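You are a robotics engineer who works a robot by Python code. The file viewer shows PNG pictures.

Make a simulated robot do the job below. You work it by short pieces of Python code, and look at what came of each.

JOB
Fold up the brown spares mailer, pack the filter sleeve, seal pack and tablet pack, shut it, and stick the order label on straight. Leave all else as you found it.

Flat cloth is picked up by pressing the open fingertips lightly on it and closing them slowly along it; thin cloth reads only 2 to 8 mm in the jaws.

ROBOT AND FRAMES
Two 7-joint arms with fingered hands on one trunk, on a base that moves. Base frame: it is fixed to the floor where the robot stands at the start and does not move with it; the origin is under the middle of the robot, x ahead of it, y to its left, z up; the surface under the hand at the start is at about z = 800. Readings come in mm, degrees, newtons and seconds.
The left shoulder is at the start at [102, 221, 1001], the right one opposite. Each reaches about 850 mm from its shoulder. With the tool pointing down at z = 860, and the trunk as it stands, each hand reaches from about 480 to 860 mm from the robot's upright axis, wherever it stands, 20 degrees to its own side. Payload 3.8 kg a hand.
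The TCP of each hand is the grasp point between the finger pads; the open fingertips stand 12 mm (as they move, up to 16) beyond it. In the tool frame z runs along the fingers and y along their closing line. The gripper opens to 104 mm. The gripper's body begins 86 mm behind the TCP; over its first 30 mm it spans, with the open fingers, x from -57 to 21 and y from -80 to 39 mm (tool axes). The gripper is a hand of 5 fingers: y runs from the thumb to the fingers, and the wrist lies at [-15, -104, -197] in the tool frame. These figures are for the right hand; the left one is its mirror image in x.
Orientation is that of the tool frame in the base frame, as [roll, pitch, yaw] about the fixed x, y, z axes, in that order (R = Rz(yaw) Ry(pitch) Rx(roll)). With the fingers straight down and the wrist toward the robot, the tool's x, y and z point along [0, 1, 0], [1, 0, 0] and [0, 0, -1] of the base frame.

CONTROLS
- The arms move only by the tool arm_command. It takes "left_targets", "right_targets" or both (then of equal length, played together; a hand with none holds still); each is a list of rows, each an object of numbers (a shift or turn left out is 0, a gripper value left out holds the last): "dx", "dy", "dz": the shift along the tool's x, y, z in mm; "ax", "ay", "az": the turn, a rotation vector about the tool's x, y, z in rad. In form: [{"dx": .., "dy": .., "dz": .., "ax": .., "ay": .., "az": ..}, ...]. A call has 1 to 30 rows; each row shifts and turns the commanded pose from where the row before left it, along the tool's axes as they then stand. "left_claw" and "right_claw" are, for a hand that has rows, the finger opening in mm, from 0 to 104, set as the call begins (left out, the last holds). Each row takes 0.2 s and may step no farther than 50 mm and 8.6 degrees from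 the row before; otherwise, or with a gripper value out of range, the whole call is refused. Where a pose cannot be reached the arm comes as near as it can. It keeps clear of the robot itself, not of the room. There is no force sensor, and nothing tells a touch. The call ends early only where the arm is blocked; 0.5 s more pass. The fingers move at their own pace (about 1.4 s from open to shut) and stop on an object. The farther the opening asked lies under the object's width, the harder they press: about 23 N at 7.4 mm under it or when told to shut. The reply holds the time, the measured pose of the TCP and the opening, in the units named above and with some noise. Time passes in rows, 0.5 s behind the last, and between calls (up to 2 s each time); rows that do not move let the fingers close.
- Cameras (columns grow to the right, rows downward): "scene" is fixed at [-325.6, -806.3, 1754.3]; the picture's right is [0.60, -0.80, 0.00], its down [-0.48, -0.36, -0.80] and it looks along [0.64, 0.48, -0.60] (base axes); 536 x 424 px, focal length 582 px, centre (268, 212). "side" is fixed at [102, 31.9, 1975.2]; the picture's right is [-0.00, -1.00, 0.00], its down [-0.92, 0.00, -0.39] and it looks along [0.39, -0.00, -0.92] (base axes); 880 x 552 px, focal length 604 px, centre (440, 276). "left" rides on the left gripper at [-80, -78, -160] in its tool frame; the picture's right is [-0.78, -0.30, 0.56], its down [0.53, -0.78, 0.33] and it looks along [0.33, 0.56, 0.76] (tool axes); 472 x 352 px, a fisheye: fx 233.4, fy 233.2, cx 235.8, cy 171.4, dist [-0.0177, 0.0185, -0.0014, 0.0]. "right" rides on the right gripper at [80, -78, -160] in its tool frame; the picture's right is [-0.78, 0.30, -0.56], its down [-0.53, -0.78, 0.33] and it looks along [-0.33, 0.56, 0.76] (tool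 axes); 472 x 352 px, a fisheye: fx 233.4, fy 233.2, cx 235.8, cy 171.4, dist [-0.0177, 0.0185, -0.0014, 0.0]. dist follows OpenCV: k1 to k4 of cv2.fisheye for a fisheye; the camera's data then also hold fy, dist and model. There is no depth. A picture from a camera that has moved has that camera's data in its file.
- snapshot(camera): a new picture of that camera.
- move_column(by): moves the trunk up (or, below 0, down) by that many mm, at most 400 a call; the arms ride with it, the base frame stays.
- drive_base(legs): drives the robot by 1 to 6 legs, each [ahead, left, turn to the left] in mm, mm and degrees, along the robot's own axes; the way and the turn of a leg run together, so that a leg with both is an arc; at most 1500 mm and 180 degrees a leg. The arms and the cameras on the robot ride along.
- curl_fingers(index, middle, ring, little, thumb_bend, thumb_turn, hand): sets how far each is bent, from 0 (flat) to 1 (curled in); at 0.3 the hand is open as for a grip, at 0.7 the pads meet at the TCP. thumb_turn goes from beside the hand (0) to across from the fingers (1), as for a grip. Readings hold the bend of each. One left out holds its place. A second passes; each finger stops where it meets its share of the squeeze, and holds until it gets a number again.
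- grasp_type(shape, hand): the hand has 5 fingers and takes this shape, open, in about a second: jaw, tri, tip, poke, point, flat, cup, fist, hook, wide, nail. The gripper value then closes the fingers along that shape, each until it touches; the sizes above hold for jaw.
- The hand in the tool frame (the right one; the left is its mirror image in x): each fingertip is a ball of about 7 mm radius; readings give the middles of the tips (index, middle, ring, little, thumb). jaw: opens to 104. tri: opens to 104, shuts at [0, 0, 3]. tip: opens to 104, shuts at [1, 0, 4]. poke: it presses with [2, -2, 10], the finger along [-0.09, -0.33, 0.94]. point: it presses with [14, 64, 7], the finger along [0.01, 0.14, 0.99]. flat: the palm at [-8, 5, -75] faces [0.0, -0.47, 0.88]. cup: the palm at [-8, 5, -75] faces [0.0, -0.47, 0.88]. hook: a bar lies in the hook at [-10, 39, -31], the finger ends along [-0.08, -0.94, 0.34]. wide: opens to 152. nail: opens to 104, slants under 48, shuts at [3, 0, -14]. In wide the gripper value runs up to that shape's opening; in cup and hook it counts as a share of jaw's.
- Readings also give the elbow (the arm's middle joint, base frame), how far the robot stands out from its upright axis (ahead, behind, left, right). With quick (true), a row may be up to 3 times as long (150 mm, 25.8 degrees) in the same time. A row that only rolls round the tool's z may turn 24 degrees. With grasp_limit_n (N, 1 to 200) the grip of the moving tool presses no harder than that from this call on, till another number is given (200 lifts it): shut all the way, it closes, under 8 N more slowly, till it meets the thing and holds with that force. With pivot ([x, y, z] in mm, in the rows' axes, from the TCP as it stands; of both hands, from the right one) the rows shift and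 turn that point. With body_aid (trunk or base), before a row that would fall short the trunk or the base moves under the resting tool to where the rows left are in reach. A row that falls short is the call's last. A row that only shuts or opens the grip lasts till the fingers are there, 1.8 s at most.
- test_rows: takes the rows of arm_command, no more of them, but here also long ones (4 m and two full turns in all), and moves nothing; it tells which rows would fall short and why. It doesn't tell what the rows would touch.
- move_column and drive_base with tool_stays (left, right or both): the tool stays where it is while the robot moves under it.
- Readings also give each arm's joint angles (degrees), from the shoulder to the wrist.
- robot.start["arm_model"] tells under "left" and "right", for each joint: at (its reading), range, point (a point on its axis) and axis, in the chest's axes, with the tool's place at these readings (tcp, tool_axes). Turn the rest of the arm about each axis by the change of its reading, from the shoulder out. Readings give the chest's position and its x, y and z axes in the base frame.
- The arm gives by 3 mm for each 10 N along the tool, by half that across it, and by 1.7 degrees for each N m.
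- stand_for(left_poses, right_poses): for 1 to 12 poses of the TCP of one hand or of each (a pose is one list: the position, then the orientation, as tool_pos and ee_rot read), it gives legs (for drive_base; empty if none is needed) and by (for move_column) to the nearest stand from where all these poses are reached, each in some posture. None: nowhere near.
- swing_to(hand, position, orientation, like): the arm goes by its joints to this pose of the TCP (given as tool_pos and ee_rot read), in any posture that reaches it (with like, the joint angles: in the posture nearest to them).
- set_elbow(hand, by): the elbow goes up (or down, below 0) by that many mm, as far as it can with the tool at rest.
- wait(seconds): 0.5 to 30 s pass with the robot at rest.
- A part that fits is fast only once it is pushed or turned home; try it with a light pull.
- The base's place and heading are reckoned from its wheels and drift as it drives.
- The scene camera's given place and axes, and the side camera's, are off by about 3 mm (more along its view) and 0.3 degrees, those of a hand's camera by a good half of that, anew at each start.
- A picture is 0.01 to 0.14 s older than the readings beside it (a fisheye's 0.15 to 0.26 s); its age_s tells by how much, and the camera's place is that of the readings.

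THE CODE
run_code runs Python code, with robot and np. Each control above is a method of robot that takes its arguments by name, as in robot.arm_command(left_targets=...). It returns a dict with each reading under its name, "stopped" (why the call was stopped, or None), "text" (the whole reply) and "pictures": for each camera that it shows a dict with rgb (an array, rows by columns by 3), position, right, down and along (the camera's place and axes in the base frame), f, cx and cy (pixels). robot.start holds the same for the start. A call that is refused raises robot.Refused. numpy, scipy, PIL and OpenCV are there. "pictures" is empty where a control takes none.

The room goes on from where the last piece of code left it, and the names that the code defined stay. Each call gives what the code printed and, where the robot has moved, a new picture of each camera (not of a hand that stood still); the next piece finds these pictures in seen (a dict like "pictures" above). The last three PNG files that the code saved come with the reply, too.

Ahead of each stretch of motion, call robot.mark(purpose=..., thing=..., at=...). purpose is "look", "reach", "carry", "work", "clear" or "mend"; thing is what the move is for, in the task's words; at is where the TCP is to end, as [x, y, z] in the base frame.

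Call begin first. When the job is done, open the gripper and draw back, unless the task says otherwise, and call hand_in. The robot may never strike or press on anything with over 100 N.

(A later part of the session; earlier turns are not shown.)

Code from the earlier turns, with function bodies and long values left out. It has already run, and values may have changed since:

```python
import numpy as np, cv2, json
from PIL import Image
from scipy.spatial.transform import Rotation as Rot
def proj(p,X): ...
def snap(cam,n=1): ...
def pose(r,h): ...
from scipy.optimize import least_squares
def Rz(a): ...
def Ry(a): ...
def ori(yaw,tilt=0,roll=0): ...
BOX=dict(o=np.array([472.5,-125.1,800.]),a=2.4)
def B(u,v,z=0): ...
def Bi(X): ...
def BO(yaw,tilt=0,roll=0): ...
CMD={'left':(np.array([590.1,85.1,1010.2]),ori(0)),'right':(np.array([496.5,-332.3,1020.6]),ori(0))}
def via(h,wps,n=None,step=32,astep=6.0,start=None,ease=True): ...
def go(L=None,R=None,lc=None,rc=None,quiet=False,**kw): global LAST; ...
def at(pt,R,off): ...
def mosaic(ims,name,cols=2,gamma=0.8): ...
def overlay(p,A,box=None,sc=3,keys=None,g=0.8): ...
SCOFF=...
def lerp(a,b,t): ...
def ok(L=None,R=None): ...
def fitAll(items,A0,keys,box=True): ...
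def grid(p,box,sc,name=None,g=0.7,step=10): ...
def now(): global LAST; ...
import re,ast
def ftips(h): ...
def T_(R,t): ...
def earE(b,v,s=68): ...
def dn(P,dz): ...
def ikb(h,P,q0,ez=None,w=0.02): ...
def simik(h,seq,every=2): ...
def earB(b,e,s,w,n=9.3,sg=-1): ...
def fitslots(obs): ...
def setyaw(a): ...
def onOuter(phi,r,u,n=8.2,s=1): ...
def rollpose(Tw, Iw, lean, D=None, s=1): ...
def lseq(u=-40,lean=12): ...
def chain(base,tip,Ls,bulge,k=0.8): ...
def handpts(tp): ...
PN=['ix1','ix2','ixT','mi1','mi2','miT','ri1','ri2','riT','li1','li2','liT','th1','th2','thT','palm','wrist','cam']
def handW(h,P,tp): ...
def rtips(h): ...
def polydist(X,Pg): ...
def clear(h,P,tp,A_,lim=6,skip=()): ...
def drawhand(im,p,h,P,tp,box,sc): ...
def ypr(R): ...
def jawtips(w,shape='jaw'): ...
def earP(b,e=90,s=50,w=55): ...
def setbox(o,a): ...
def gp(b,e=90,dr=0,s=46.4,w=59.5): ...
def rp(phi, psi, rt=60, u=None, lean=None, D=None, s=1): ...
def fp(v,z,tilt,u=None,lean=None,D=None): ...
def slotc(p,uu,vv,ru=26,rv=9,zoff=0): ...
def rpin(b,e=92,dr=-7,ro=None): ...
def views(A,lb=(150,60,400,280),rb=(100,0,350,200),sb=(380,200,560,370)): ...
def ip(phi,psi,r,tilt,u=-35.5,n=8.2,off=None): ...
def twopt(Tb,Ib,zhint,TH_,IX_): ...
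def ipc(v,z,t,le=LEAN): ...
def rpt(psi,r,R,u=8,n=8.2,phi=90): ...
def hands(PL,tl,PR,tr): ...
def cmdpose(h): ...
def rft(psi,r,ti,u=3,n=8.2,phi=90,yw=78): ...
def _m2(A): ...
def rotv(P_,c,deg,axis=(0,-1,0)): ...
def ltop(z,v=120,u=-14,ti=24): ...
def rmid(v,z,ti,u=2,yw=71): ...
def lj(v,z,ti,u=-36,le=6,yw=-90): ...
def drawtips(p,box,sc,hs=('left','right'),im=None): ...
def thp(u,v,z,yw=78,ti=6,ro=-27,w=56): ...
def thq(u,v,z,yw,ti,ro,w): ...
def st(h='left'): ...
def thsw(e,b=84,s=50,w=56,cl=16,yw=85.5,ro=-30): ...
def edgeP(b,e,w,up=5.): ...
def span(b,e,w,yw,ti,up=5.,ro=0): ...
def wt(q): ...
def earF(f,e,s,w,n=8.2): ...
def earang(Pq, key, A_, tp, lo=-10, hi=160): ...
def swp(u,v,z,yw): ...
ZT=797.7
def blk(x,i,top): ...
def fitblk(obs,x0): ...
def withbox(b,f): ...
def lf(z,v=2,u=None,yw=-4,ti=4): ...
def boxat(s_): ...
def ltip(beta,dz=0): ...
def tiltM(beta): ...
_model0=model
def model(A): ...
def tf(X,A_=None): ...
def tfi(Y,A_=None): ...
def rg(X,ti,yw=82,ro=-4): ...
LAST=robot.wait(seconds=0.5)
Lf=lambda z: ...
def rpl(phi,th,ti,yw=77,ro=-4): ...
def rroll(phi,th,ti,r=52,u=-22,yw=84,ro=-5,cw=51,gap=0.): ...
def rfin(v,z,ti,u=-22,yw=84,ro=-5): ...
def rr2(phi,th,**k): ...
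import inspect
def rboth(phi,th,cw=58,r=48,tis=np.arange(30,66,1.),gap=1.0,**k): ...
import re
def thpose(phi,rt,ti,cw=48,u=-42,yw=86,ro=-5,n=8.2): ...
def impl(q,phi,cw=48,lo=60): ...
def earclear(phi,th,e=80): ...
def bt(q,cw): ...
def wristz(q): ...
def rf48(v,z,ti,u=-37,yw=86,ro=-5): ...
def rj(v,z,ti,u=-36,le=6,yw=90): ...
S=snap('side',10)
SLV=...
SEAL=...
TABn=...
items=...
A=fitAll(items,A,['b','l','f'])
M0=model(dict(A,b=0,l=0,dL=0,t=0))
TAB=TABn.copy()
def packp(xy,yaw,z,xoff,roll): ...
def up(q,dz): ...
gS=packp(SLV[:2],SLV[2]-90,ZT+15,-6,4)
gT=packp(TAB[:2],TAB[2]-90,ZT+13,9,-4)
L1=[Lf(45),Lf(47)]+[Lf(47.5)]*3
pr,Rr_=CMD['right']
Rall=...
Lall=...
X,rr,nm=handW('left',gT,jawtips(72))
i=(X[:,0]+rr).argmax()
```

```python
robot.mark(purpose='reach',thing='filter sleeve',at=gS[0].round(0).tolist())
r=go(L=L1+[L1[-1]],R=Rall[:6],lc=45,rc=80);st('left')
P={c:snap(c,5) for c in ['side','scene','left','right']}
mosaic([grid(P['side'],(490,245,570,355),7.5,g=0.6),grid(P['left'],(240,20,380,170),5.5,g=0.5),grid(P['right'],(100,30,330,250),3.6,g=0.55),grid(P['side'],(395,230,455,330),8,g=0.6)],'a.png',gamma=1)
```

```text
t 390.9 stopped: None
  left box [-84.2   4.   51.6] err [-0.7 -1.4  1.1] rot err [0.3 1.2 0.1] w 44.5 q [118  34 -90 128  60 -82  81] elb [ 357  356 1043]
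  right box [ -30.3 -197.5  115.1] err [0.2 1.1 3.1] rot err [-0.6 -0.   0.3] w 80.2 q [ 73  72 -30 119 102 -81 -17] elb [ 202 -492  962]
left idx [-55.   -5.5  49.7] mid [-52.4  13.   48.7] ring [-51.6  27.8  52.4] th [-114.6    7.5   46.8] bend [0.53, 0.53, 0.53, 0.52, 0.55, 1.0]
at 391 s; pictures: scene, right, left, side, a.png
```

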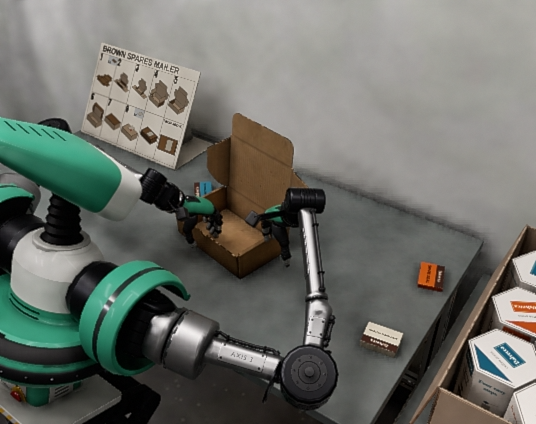

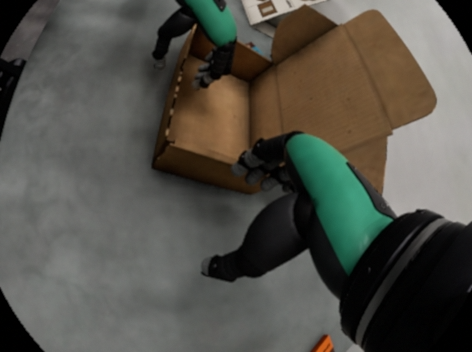

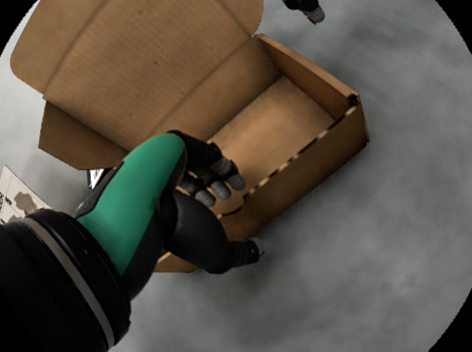

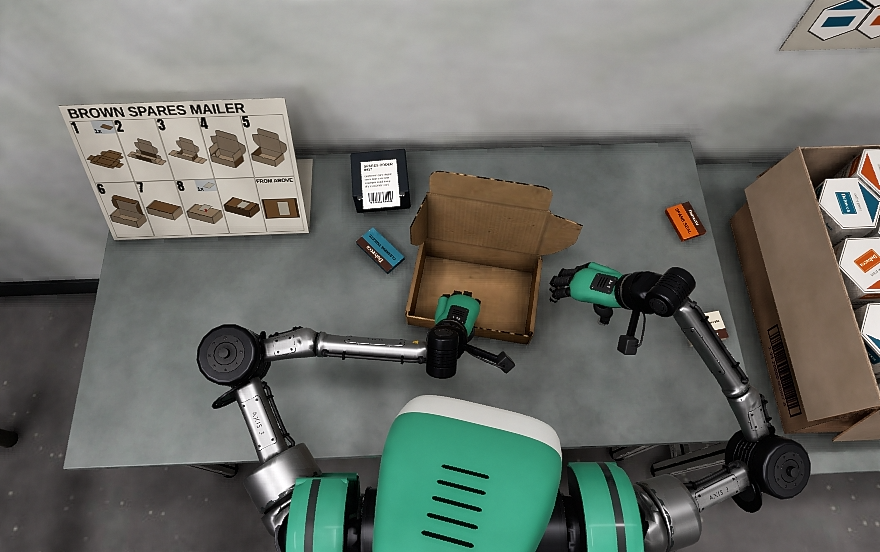

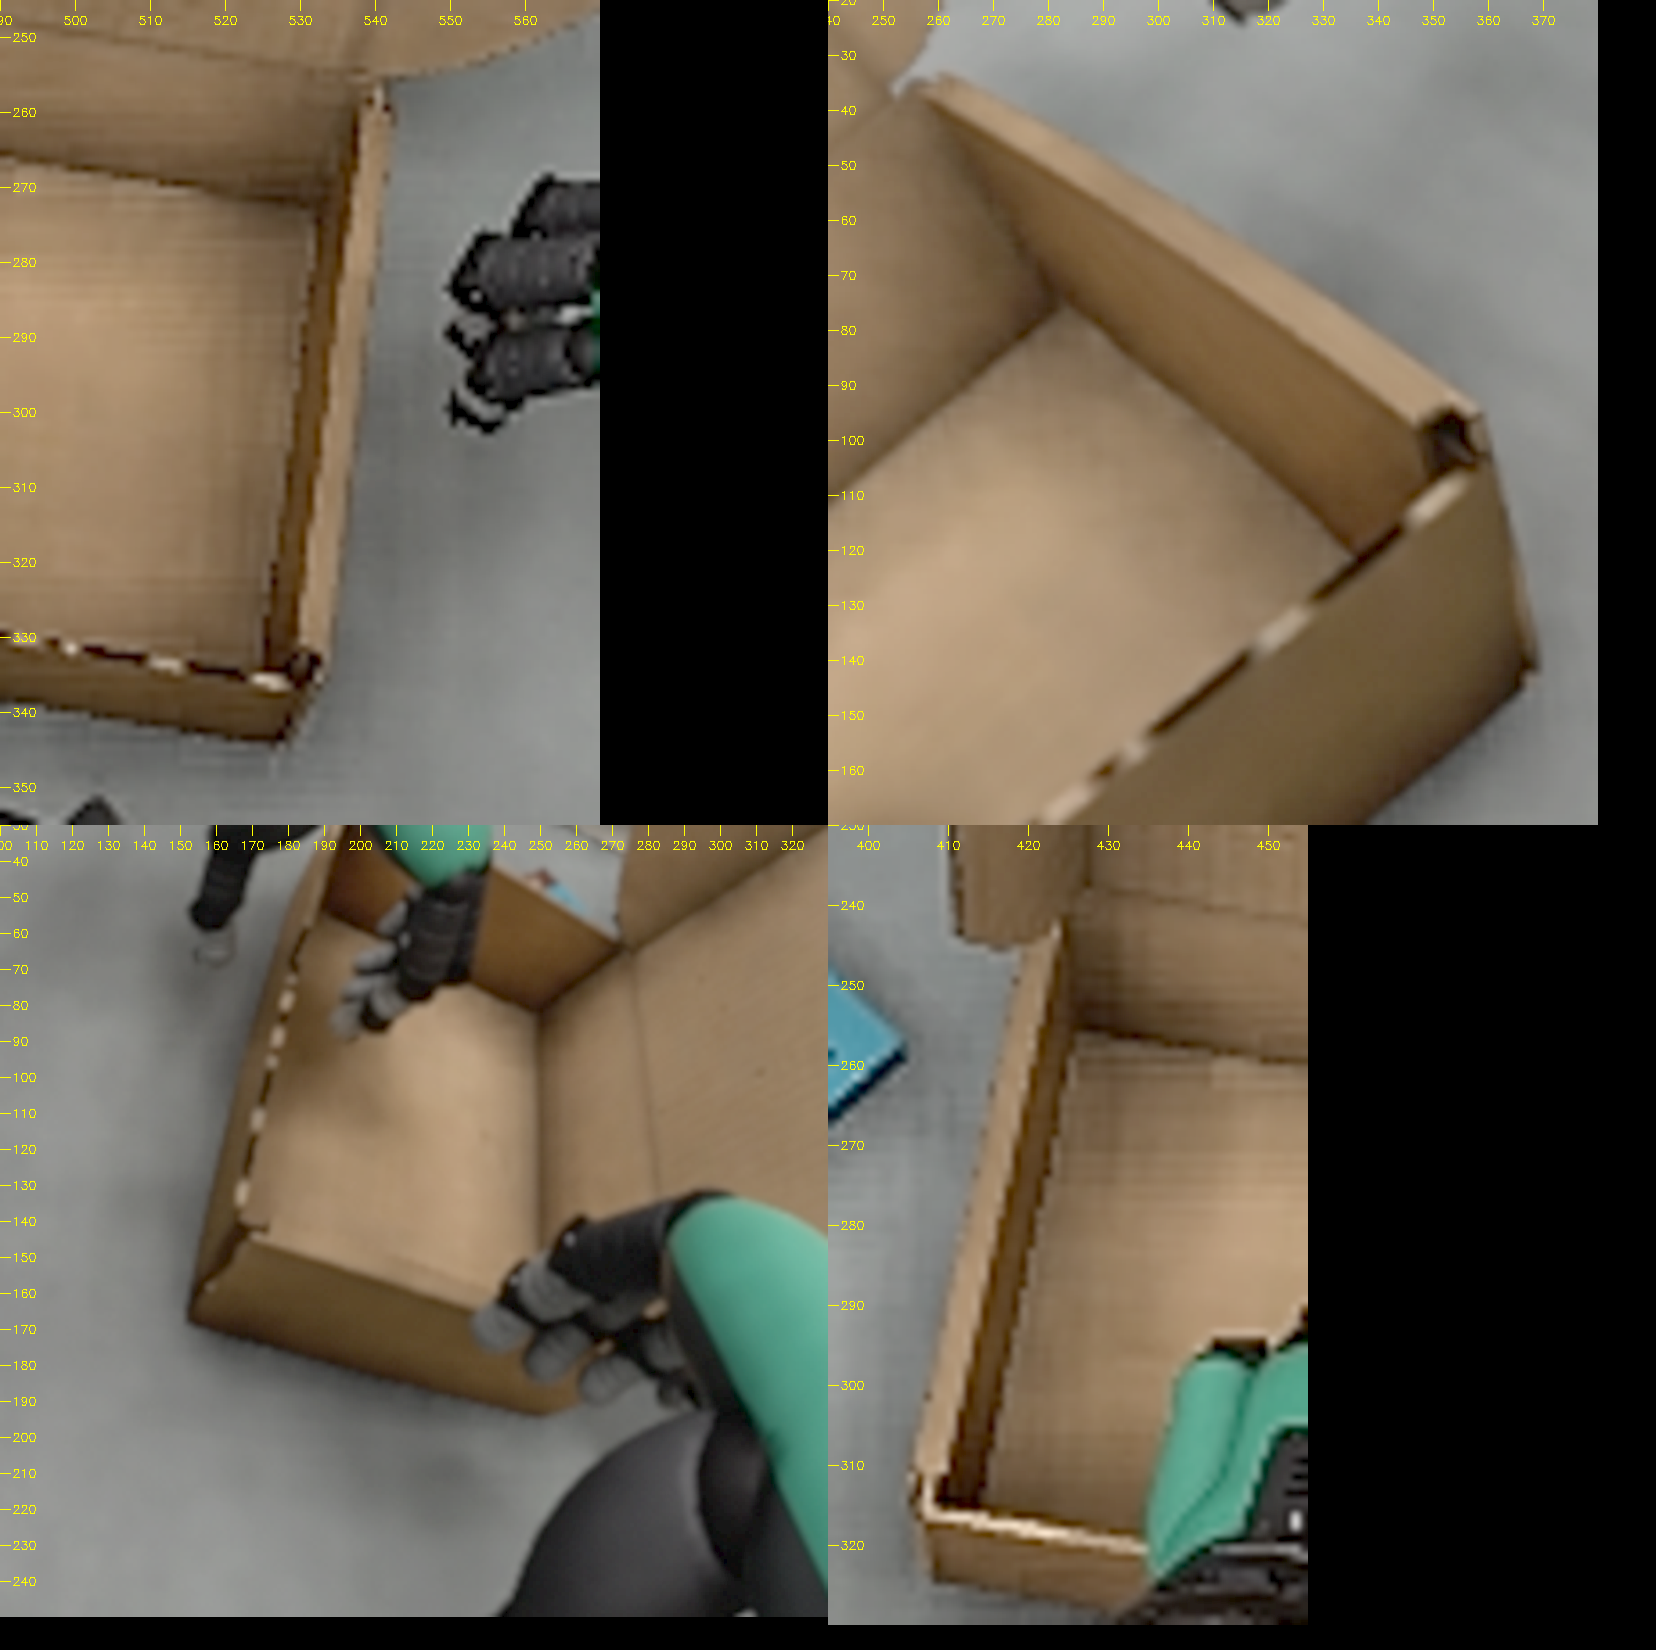

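```python
Rs=via('right',[(np.r_[gS[0][:2]+[5,120],915.],ori(35,0,2)),up(gS,55),gS],step=36,astep=7)
Ls=via('left',[up(Lf(47.5),30),(B(-78,25,108),BO(-8,2,0)),(B(-25,165,112),BO(-26,0,-3)),up(gT,75)],n=len(Rs))
print(len(Rs))
r=go(L=Ls,R=Rs,lc=72,rc=80);print(r['right_tool_pos'],r['right_fingertips'])
P={c:snap(c,3) for c in ['side','scene','left','right']}
def boxdraw(p,x,box,sc,g=0.8,hs=()):
    im=np.array(grid(p,box,sc,g=g,step=20))
    for t in (0,1):
        U=(proj(p,np.array([blk(x,i,t) for i in (0,1,2,3,0)]))-box[:2])*sc
        cv2.polylines(im,[np.round(U).astype(np.int32)],False,(0,255,255),1,cv2.LINE_AA)
    return Image.fromarray(im)
mosaic([boxdraw(P['right'],SLV,(150,110,330,290),4.5),boxdraw(P['left'],TAB,(120,110,340,330),3.7)],'a.png',gamma=1)
```

```text
11
t 393.9 stopped: None
  left box [ 61.9 205.9  82.7] err [-2.4  1.3 -3. ] rot err [0.3 1.3 0.6] w 71.4 q [109  47 -78  83  99 -68  -9] elb [ 323  414 1007]
  right box [  18.  -466.4   18.9] err [ 3.8 -1.   6.2] rot err [-0.4 -0.1  0.7] w 80.4 q [ 62 109 -53 103 118 -45 -21] elb [  63 -505 1069]
[481.1, -499.4, 818.9] [[6.0, 47.6, 4.2], [-11.2, 46.5, 3.8], [-26.7, 46.2, 1.1], [-43.7, 49.5, -15.0], [0.3, -48.2, 2.6]]
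at 394 s; pictures: scene, right, left, side, a.png
```

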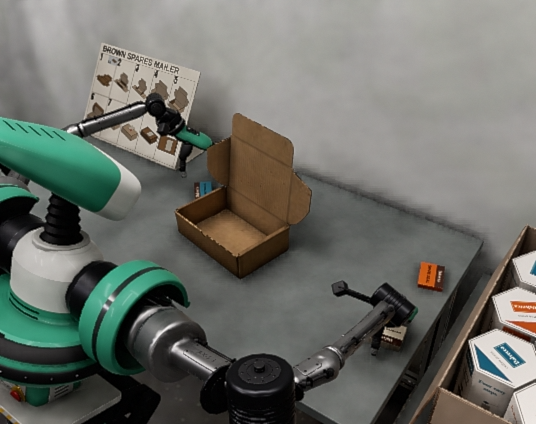

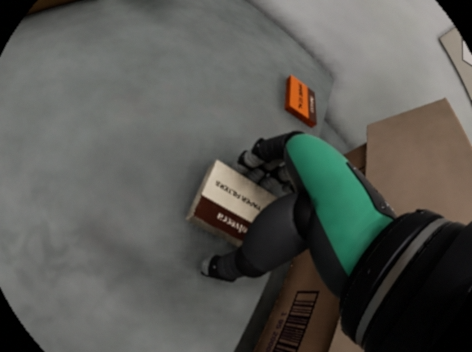

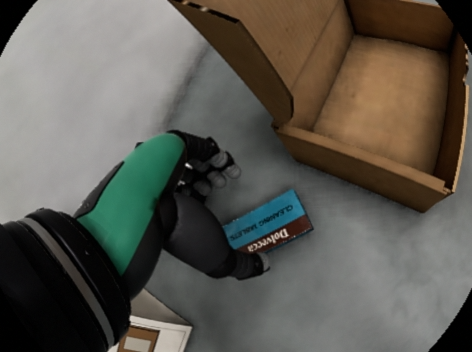

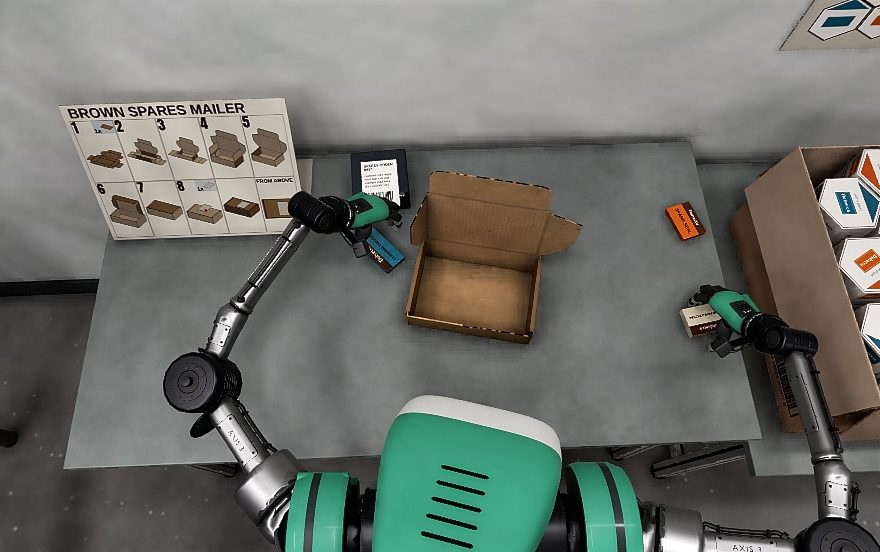

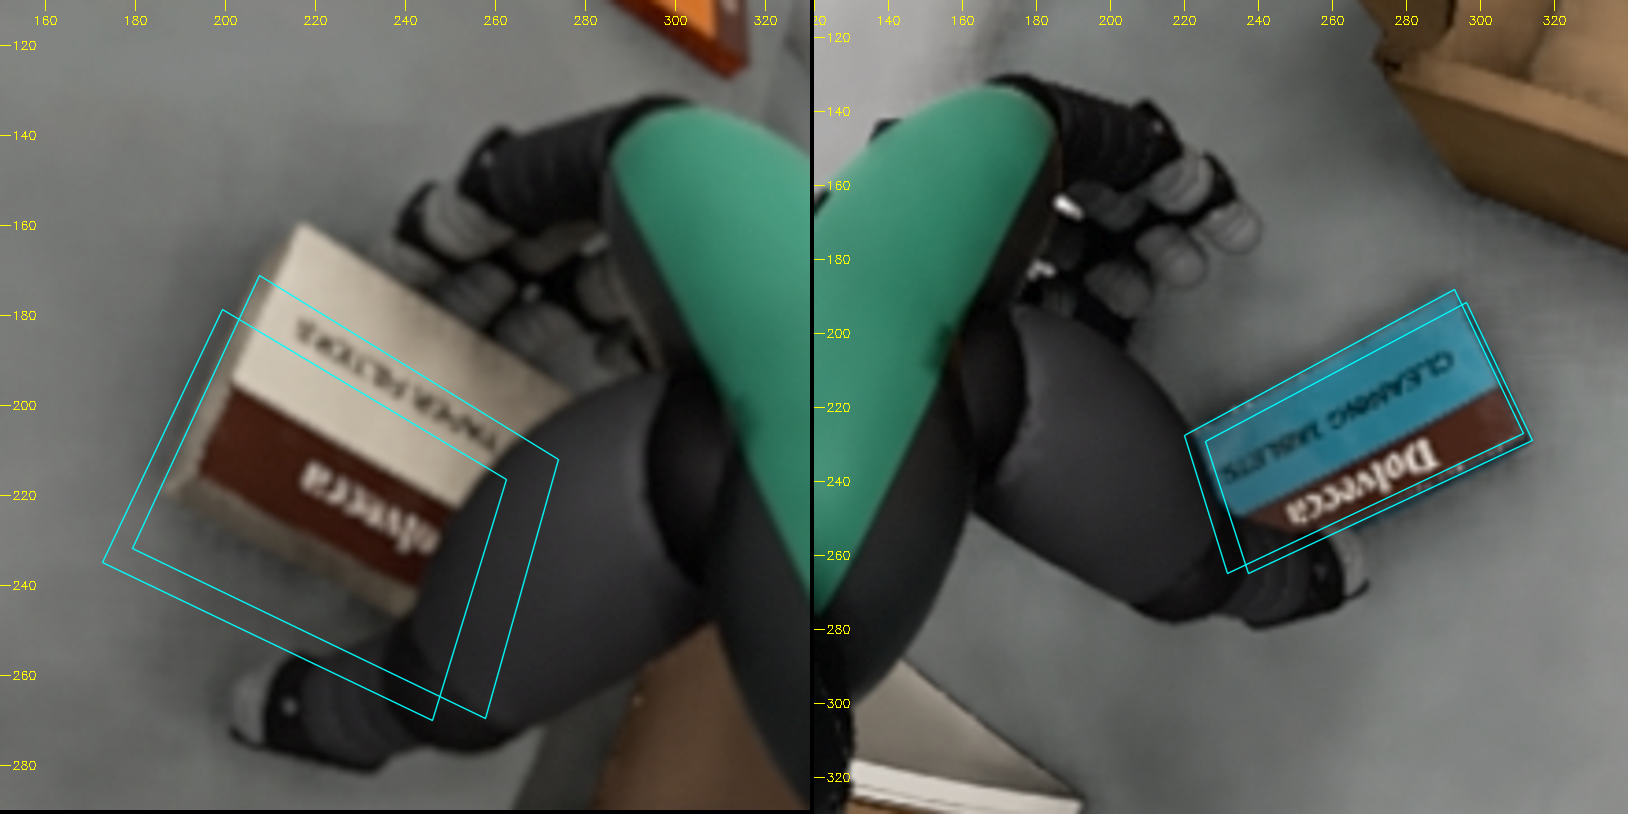

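```python
P={c:snap(c,5) for c in ['side','scene','right']}
print(P['right'].get('age_s'),P['side'].get('age_s'))
mosaic([boxdraw(P['side'],SLV,(665,280,755,365),8),boxdraw(P['scene'],SLV,(340,290,430,375),8),boxdraw(P['right'],SEAL,(260,50,350,140),8)],'a.png',gamma=1)
print(LAST['text'])
```

```text
0.227 0.032
t: 393.9
left_tool_pos: [646.7, 153.6, 882.7]
left_ee_rot: [-178.9, 4.7, 44.6]
left_width: 71.4
left_shape: jaw
left_bend: [0.43, 0.42, 0.43, 0.42, 0.42, 0.99]
left_fingertips: [[-6.5, 42.4, 3.8], [10.3, 43.0, 4.2], [26.8, 43.6, -0.2], [43.0, 44.3, -13.7], [0.2, -44.2, 2.6]]
left_joint angles: [109.2, 46.7, -77.8, 83.2, 98.6, -67.6, -8.6]
left_elbow: [323.0, 413.6, 1007.3]
right_tool_pos: [481.1, -499.4, 818.9]
right_ee_rot: [-180.0, -3.6, 101.9]
right_width: 80.4
right_shape: wide
right_bend: [0.39, 0.39, 0.4, 0.39, 0.39, 0.99]
right_fingertips: [[6.0, 47.6, 4.2], [-11.2, 46.5, 3.8], [-26.7, 46.2, 1.1], [-43.7, 49.5, -15.0], [0.3, -48.2, 2.6]]
right_joint angles: [61.9, 109.3, -52.7, 103.1, 118.3, -44.8, -21.0]
right_elbow: [63.4, -505.4, 1069.4]
left joints allow a turn about the tool's z of: [70.0, -160.0]
right joints allow a turn about the tool's z of: [210.0, -90.0]
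trunk travel left (down, up): [-101.0, 356.0]
robot x, y, heading: [-2.4, 1.8, -0.0]
stands out: [722.0, 316.0, 486.0, 597.0]
chest position: [63.6, 0.4, 1014.8]
chest axes: [[0.9465, 0.0, -0.3226], [-0.0001, 1.0, -0.0001], [0.3226, 0.0001, 0.9465]]
at 394 s; pictures: a.png
```

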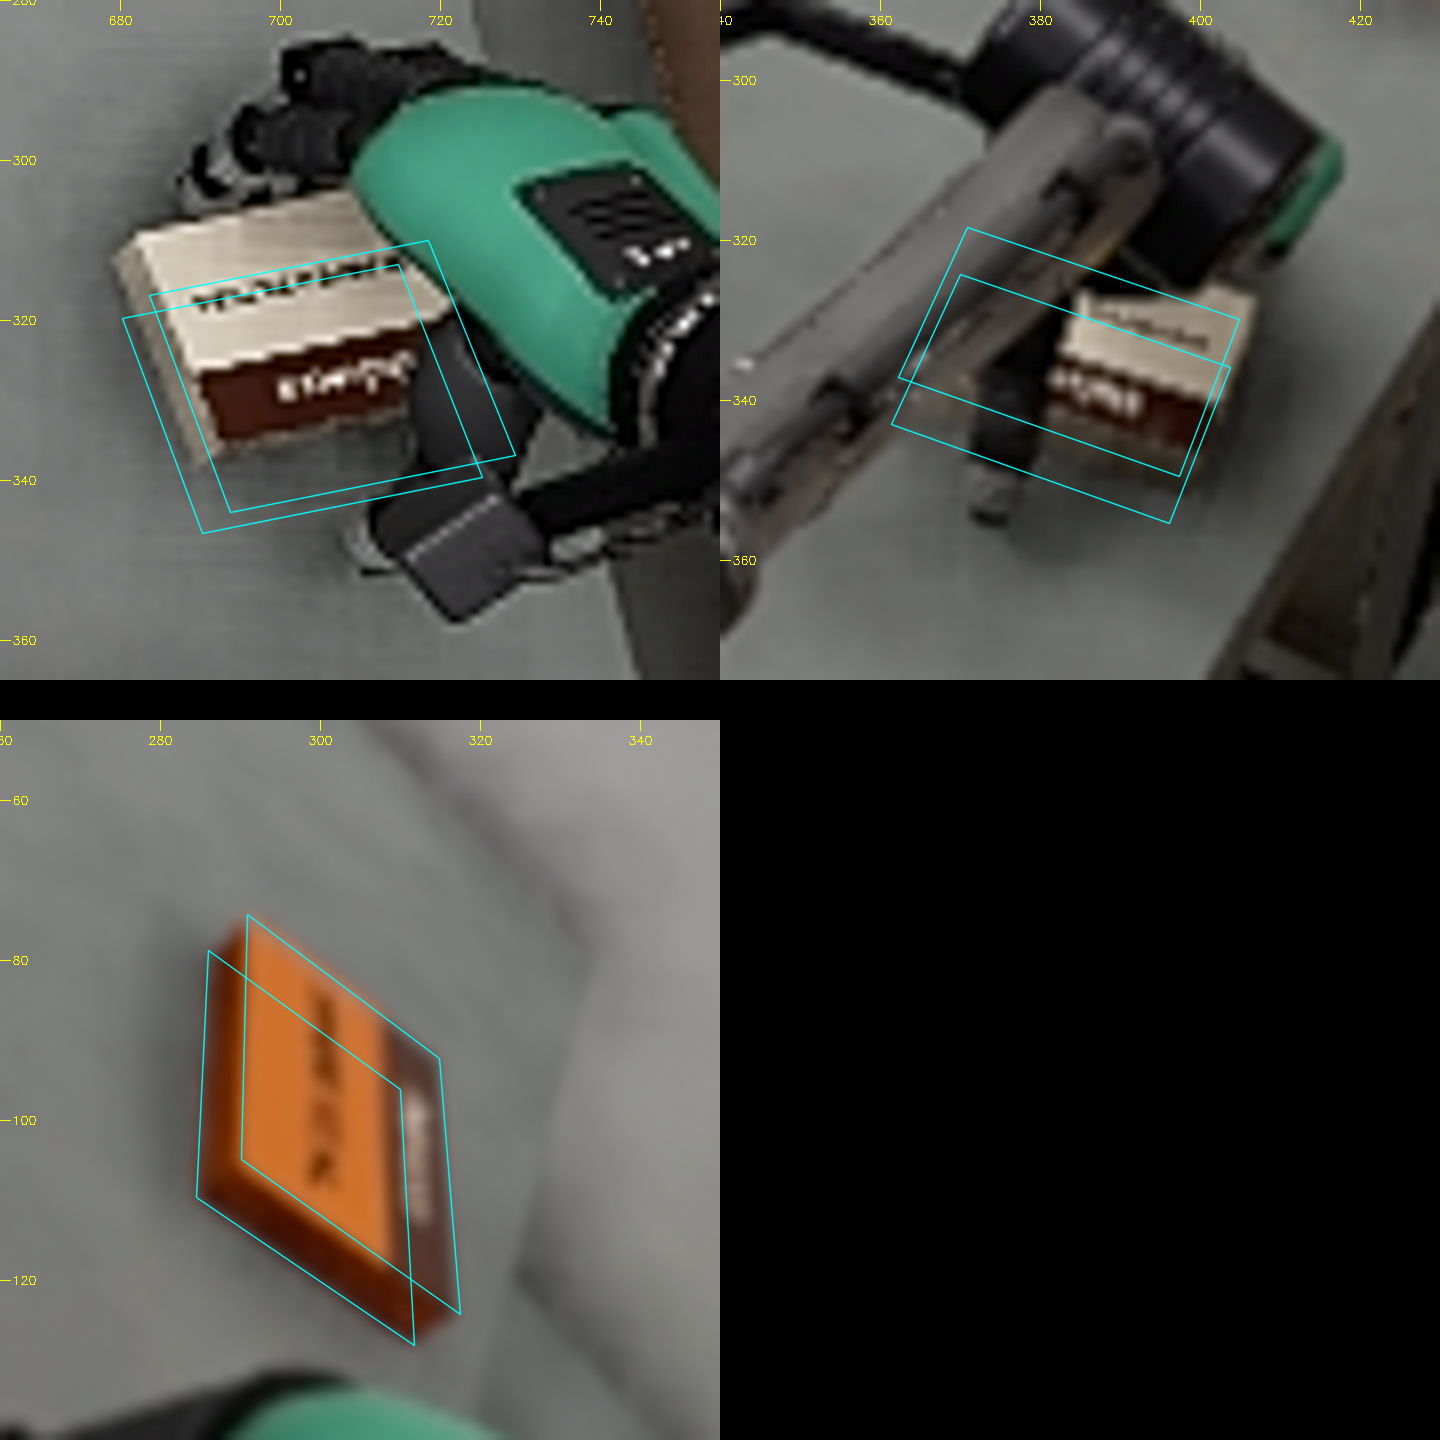

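```python
S2=P['side'];C2=P['scene']
x=least_squares(lambda y:np.concatenate([proj(p,blk(np.r_[y,SLV[3:]],i,t))[0]-(SCOFF if 580<p['f']<590 else 0)-[u,v] for p,u,v,i,t in [(S2,682.2,309,1,1),(S2,679.3,312,1,0),(S2,692.5,336,0,1),(S2,689.8,338.3,0,0),(C2,407.2,327,2,1),(C2,399.8,346,3,1)]]),SLV[:3]);print(x.x,x.fun.round(1))
SLV2=np.r_[x.x,SLV[3:]]
gS=packp(SLV2[:2]-Rz(11)[:2,0]*2,11.2,ZT+15,-6,4);print(gS[0])
r=go(R=[lerp(CMD['right'],gS,0.5) if False else ((CMD['right'][0]+gS[0])/2,gS[1]),gS,gS,gS,gS],rc=46,grasp_limit_n=12);print(r['right_tool_pos'],r['right_fingertips'])
P={c:snap(c,3) for c in ['side','right']}
mosaic([boxdraw(P['side'],SLV2,(665,280,755,365),8),boxdraw(P['right'],SLV2,(150,110,330,290),4)],'a.png',gamma=1)
```

```text
[ 496.5 -504.4  102.7] [-0.1 -0.1 -0.5 -0.   0.4 -0.4 -0.4  0.1 -0.3  0.3  0.5  0.6]
[ 493.4 -498.9  812.7]
t 395.5 stopped: None
  right box [  36.3 -463.8   17.5] err [ 6.2 -1.3  4.8] rot err [-0.4 -0.1  0.6] w 51.8 q [ 61 106 -50 100 116 -47 -19] elb [  76 -507 1059]
[499.6, -500.2, 817.5] [[6.2, 32.7, 4.2], [-11.0, 32.9, 4.4], [-28.1, 32.5, -0.7], [-43.7, 30.4, -12.6], [0.2, -34.3, 3.4]]
at 396 s; pictures: scene, right, side, a.png
```

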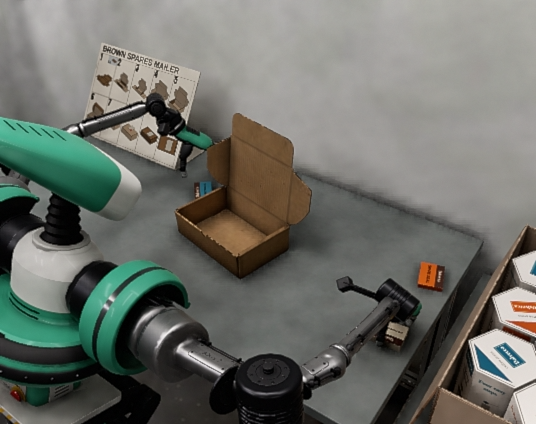

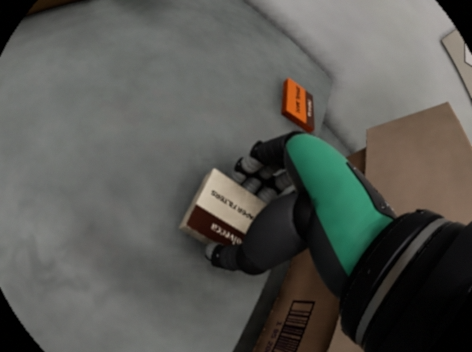

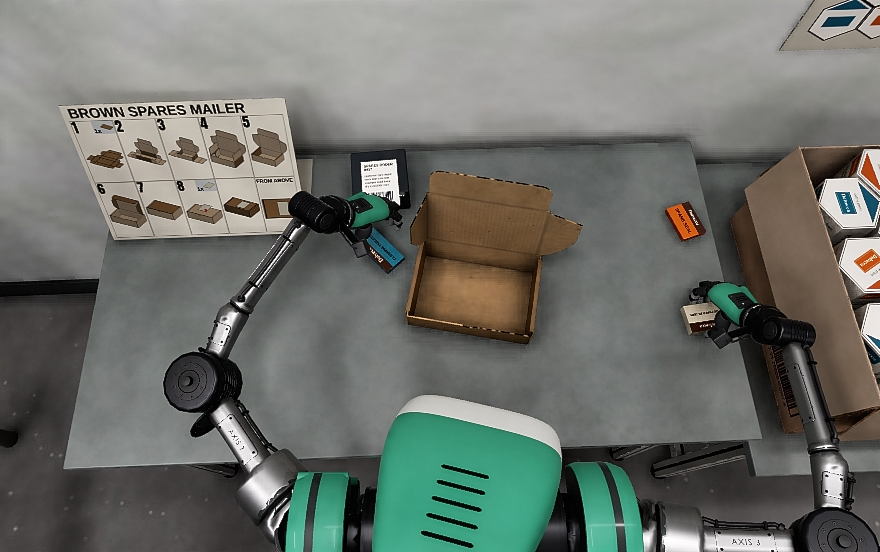

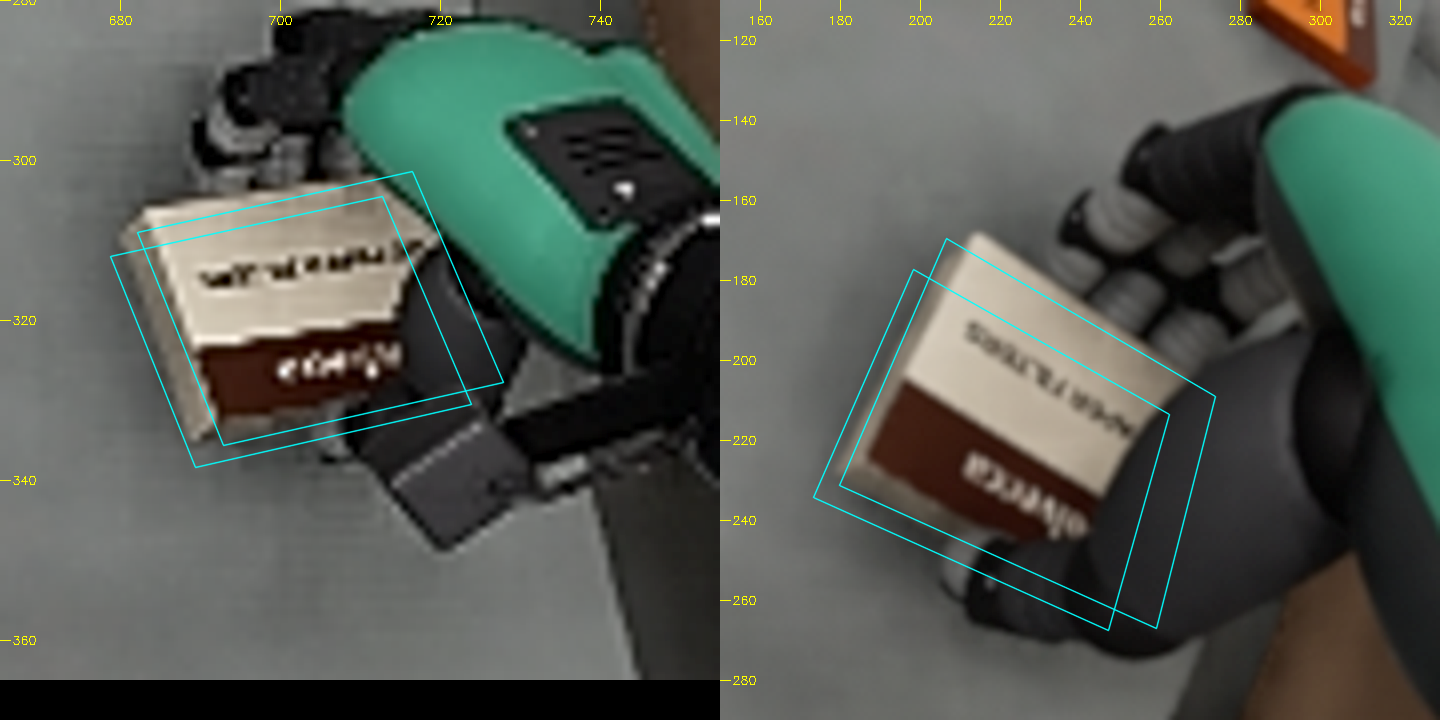

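```python
for h in ('left','right'):
    c=cmdpose(h);m=pose(LAST,h)
    print(h,(c[0]-CMD[h][0]).round(1),np.degrees(Rot.from_matrix(c[1]@CMD[h][1].T).as_rotvec()).round(2),'meas-c',(m[0]-c[0]).round(1),np.degrees(Rot.from_matrix(m[1]@c[1].T).as_rotvec()).round(2))
```

```text
left [-0.2  0.9 -2.7] [0.1 1.2 0.3] meas-c [-1.4 -0.2 -0.9] [ 0.3 -0.   0.3]
right [3.1 0.6 3.9] [ 0.2 -0.3  0.5] meas-c [ 3.1 -1.9  0.9] [-0.6  0.2  0.1]
at 396 s; pictures: scene, side
```

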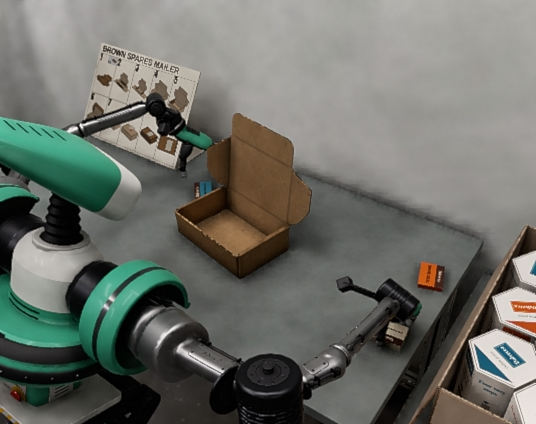

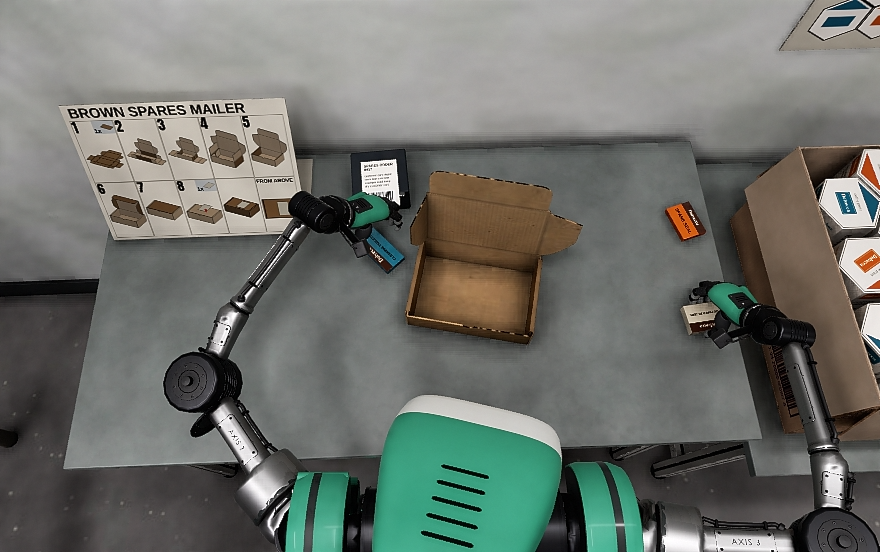

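```python
def tW(h,row):
    r=robot.test_rows(**{h+'_targets':[row]});m=re.search(r'\(base frame\): (\[\[.*?\]\])',r['text']);return np.array(ast.literal_eval(m.group(1))),r['text']
W0,t0=tW('right',{'dx':0.});print(t0)
W0b,_=tW('right',{'dx':0.});print(W0b-W0)
W1,t1=tW('right',{'dx':1000.});print(t1)
W2,t2=tW('right',{'az':float(np.pi)});print(t2)
```

```text
every row is in reach
right fingertips at the last pose, as now bent (base frame): [[528.0, -486.0, 813.0], [531.0, -502.0, 812.0], [534.0, -519.0, 815.0], [535.0, -535.0, 826.0], [462.0, -505.0, 813.0]]
[[0. 0. 0.]
 [0. 0. 0.]
 [0. 0. 0.]
 [0. 0. 0.]
 [0. 0. 0.]]
right hand would fall short: row 1 (row 1: joint 4 at its end (1 is at the shoulder); short by 728.0 mm and 0.0 degrees; no clear posture reaches the last pose from here; it does with the base 0.0 mm ahead and 200.0 to the left and the trunk moved by 150.0; with body_aid the robot looks for a place from which the rows are in reach)
right fingertips at the last pose, as now bent (base frame): [[326.0, 492.0, 874.0], [330.0, 475.0, 873.0], [332.0, 458.0, 876.0], [333.0, 442.0, 887.0], [261.0, 472.0, 875.0]]
every row is in reach
right fingertips at the last pose, as now bent (base frame): [[465.0, -511.0, 812.0], [462.0, -494.0, 813.0], [460.0, -478.0, 818.0], [459.0, -463.0, 831.0], [531.0, -491.0, 813.0]]
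at 396 s; pictures: scene, side
```

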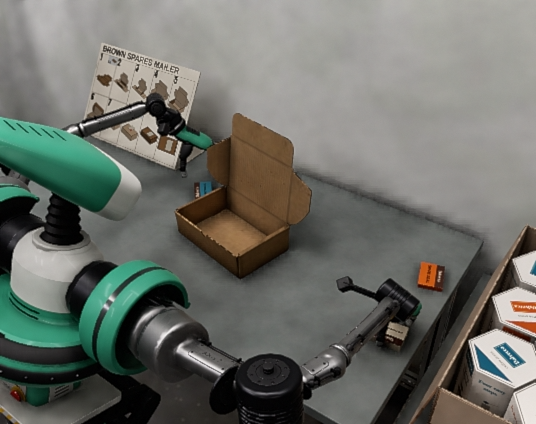

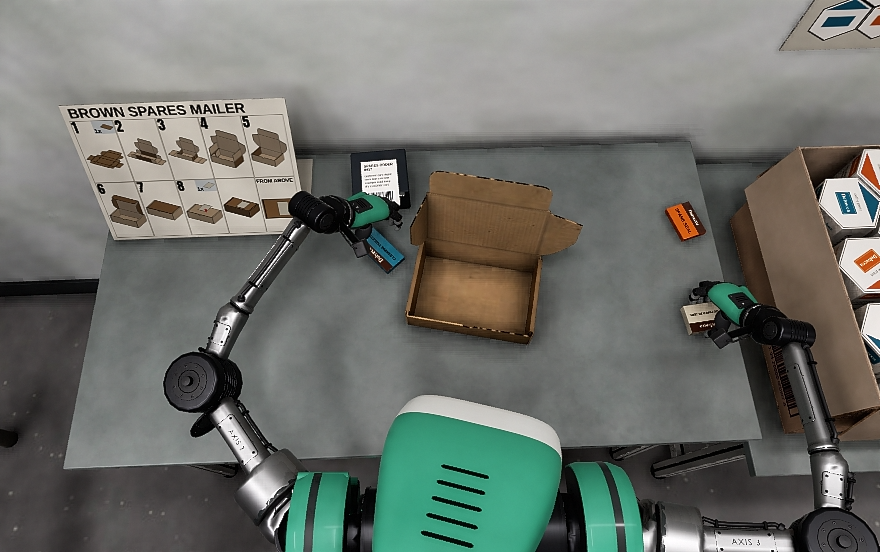

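```python
def sync(h,quiet=False):
    W0=tW(h,{'dx':0.})[0].mean(0)
    ax=np.array([tW(h,{k:1000.})[0].mean(0)-W0 for k in('dx','dy','dz')]).T/1000
    U,_,Vt=np.linalg.svd(ax);R_=U@Vt
    p=(W0+sum(tW(h,{k:float(np.pi)})[0].mean(0) for k in('ax','ay','az')))/4
    if not quiet: print(h,'sync',(p-CMD[h][0]).round(1),np.degrees(Rot.from_matrix(R_@CMD[h][1].T).as_rotvec()).round(2),'meas-c',(pose(LAST,h)[0]-p).round(1))
    CMD[h]=(p,R_)
sync('right');sync('left')
S=snap('side',6)
items=[((S,425.5,255.5),'b',3),((S,407.3,323.2),'f',3),((S,527.5,343.5),'sR',0),((S,427.3,192),'l',2),((S,549.8,211),'l',1)]
overlay(S,A,(395,160,600,360),5).save('a.png')
# where the sleeve sits in the hand
x=least_squares(lambda y:np.concatenate([proj(p,blk(np.r_[y,SLV[3:]],i,t))[0]-[u,v] for p,u,v,i,t in [(P['side'],683,306,1,1),(P['side'],679.7,309,1,0),(P['side'],692.5,333,0,1),(P['side'],689.8,335.2,0,0)]]),SLV2[:3]).x
pm,Rm=pose(LAST,'right');inh=Rm.T@(np.r_[x[:2],ZT]-pm);print(x,inh)
```

```text
right sync [3.3 0.4 3.7] [-0.5 -0.2  0.4] meas-c [ 3.  -1.7  1.1]
left sync [-0.7  0.9 -2.5] [0.3 1.2 0.3] meas-c [-1.  -0.2 -1.1]
[ 501.5 -506.6  100.8] [-7.9  0.6 19.3]
at 396 s; pictures: scene, side, a.png
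```

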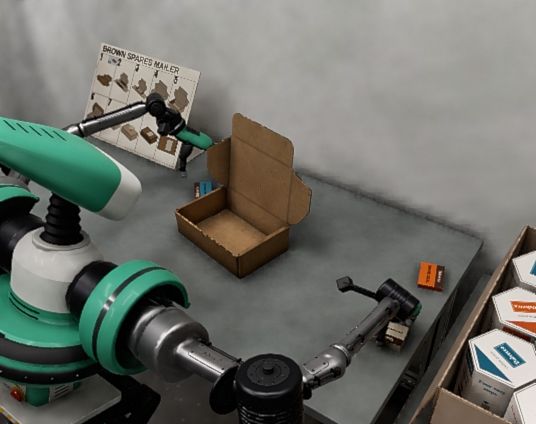

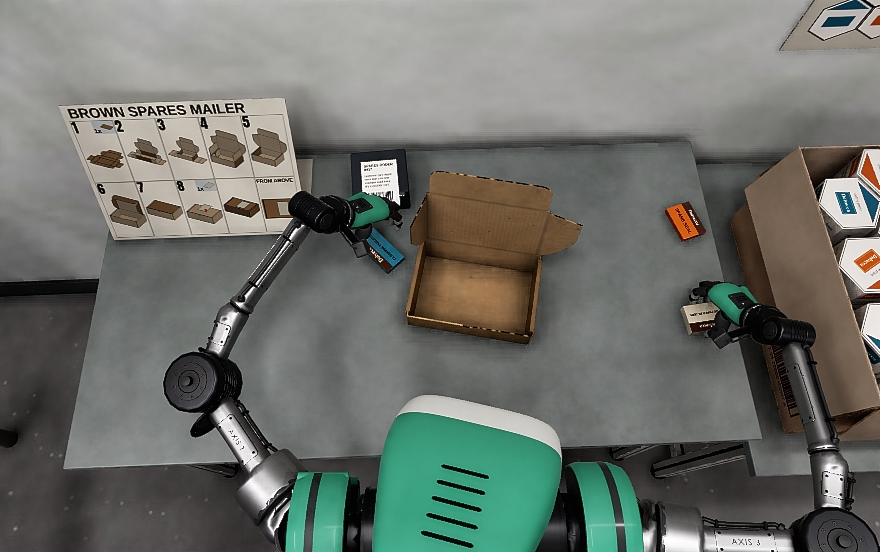

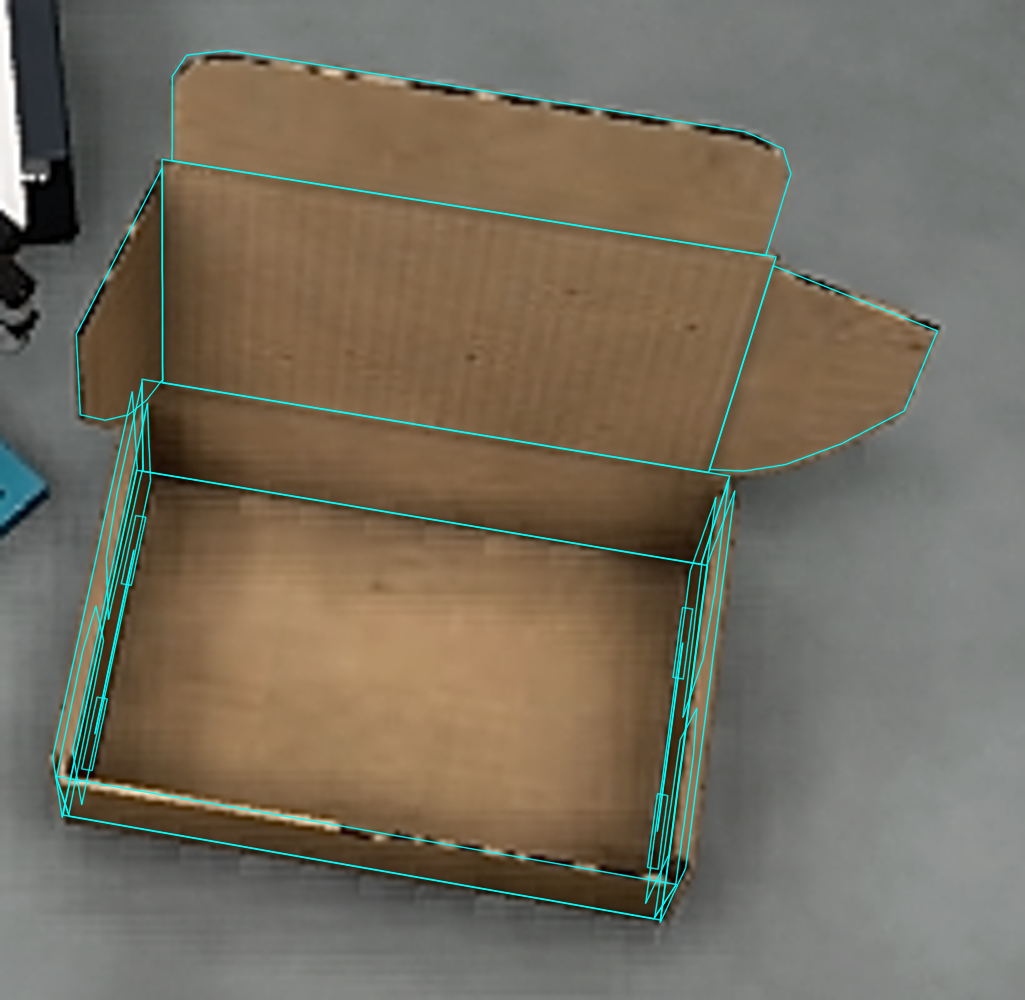

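```python
Rp=Rz(BOX['a']-(x[2]-90))@CMD['right'][1]
pS=at(B(0,-48,0.0),Rp,inh)
W=[up(CMD['right'],35),(np.array([505,-440,920.]),ori(6,0,4)),up((pS[0]+Rz(BOX['a'])@np.array([-2,-35,0]),Rp),106),up(pS,85),up(pS,40),pS]
Rs=via('right',W,step=34)
for q in Rs:
    b=Bi(q[0]+q[1]@inh);print(b.round(0),clear('right',q,jawtips(54),A,14)[:2])
if ok(R=Rs):
    robot.mark(purpose='carry',thing='filter sleeve',at=pS[0].round(0).tolist())
    r=go(R=Rs)
    P={c:snap(c,3) for c in ['side','right','left']}
    mosaic([grid(P['side'],(400,230,580,360),4.5),grid(P['right'],(110,80,340,300),3.2),grid(P['left'],(290,0,472,200),3.5)],'a.png',gamma=1)
```

```text
[  36. -469.   16.] []
[  36. -468.   35.] []
[  36. -461.   57.] []
[  35. -444.   80.] []
[  34. -420.   97.] []
[  32. -396.  101.] []
[  29. -367.  102.] []
[  25. -332.  103.] []
[  20. -293.  104.] []
[  15. -252.  105.] []
[  10. -210.  105.] []
[   5. -169.  106.] []
[   1. -132.  106.] []
[ -1. -99. 106.] []
[ -2. -69. 103.] []
[ -0. -48.  85.] []
[  0. -48.  63.] []
[  0. -48.  39.] []
[  0. -48.  19.] []
[  0. -48.   0.] [(8.2, 'base', 'miT'), (9.7, 'base', 'ixT')]
t 399.9 stopped: None
Traceback (most recent call last):
  File "code281", line 9, in <module>
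    r=go(R=Rs)
  File "code8", line 51, in go
    if not quiet: rep(r,[h for h,x in (('left',L),('right',R)) if x])
                  ~~~^^^^^^^^^^^^^^^^^^^^^^^^^^^^^^^^^^^^^^^^^^^^^^^^
  File "code8", line 35, in rep
    p,R=pose(r,h);cp,cR=CMD[h]
        ~~~~^^^^^
  File "code5", line 4, in pose
    def pose(r,h): return np.array(r[h+'_tool_pos'],float),Rm(r[h+'_ee_rot'])
                                                           ~~^^^^^^^^^^^^^^^^
TypeError: 'numpy.ndarray' object is not callable
at 400 s; pictures: scene, right, side
```

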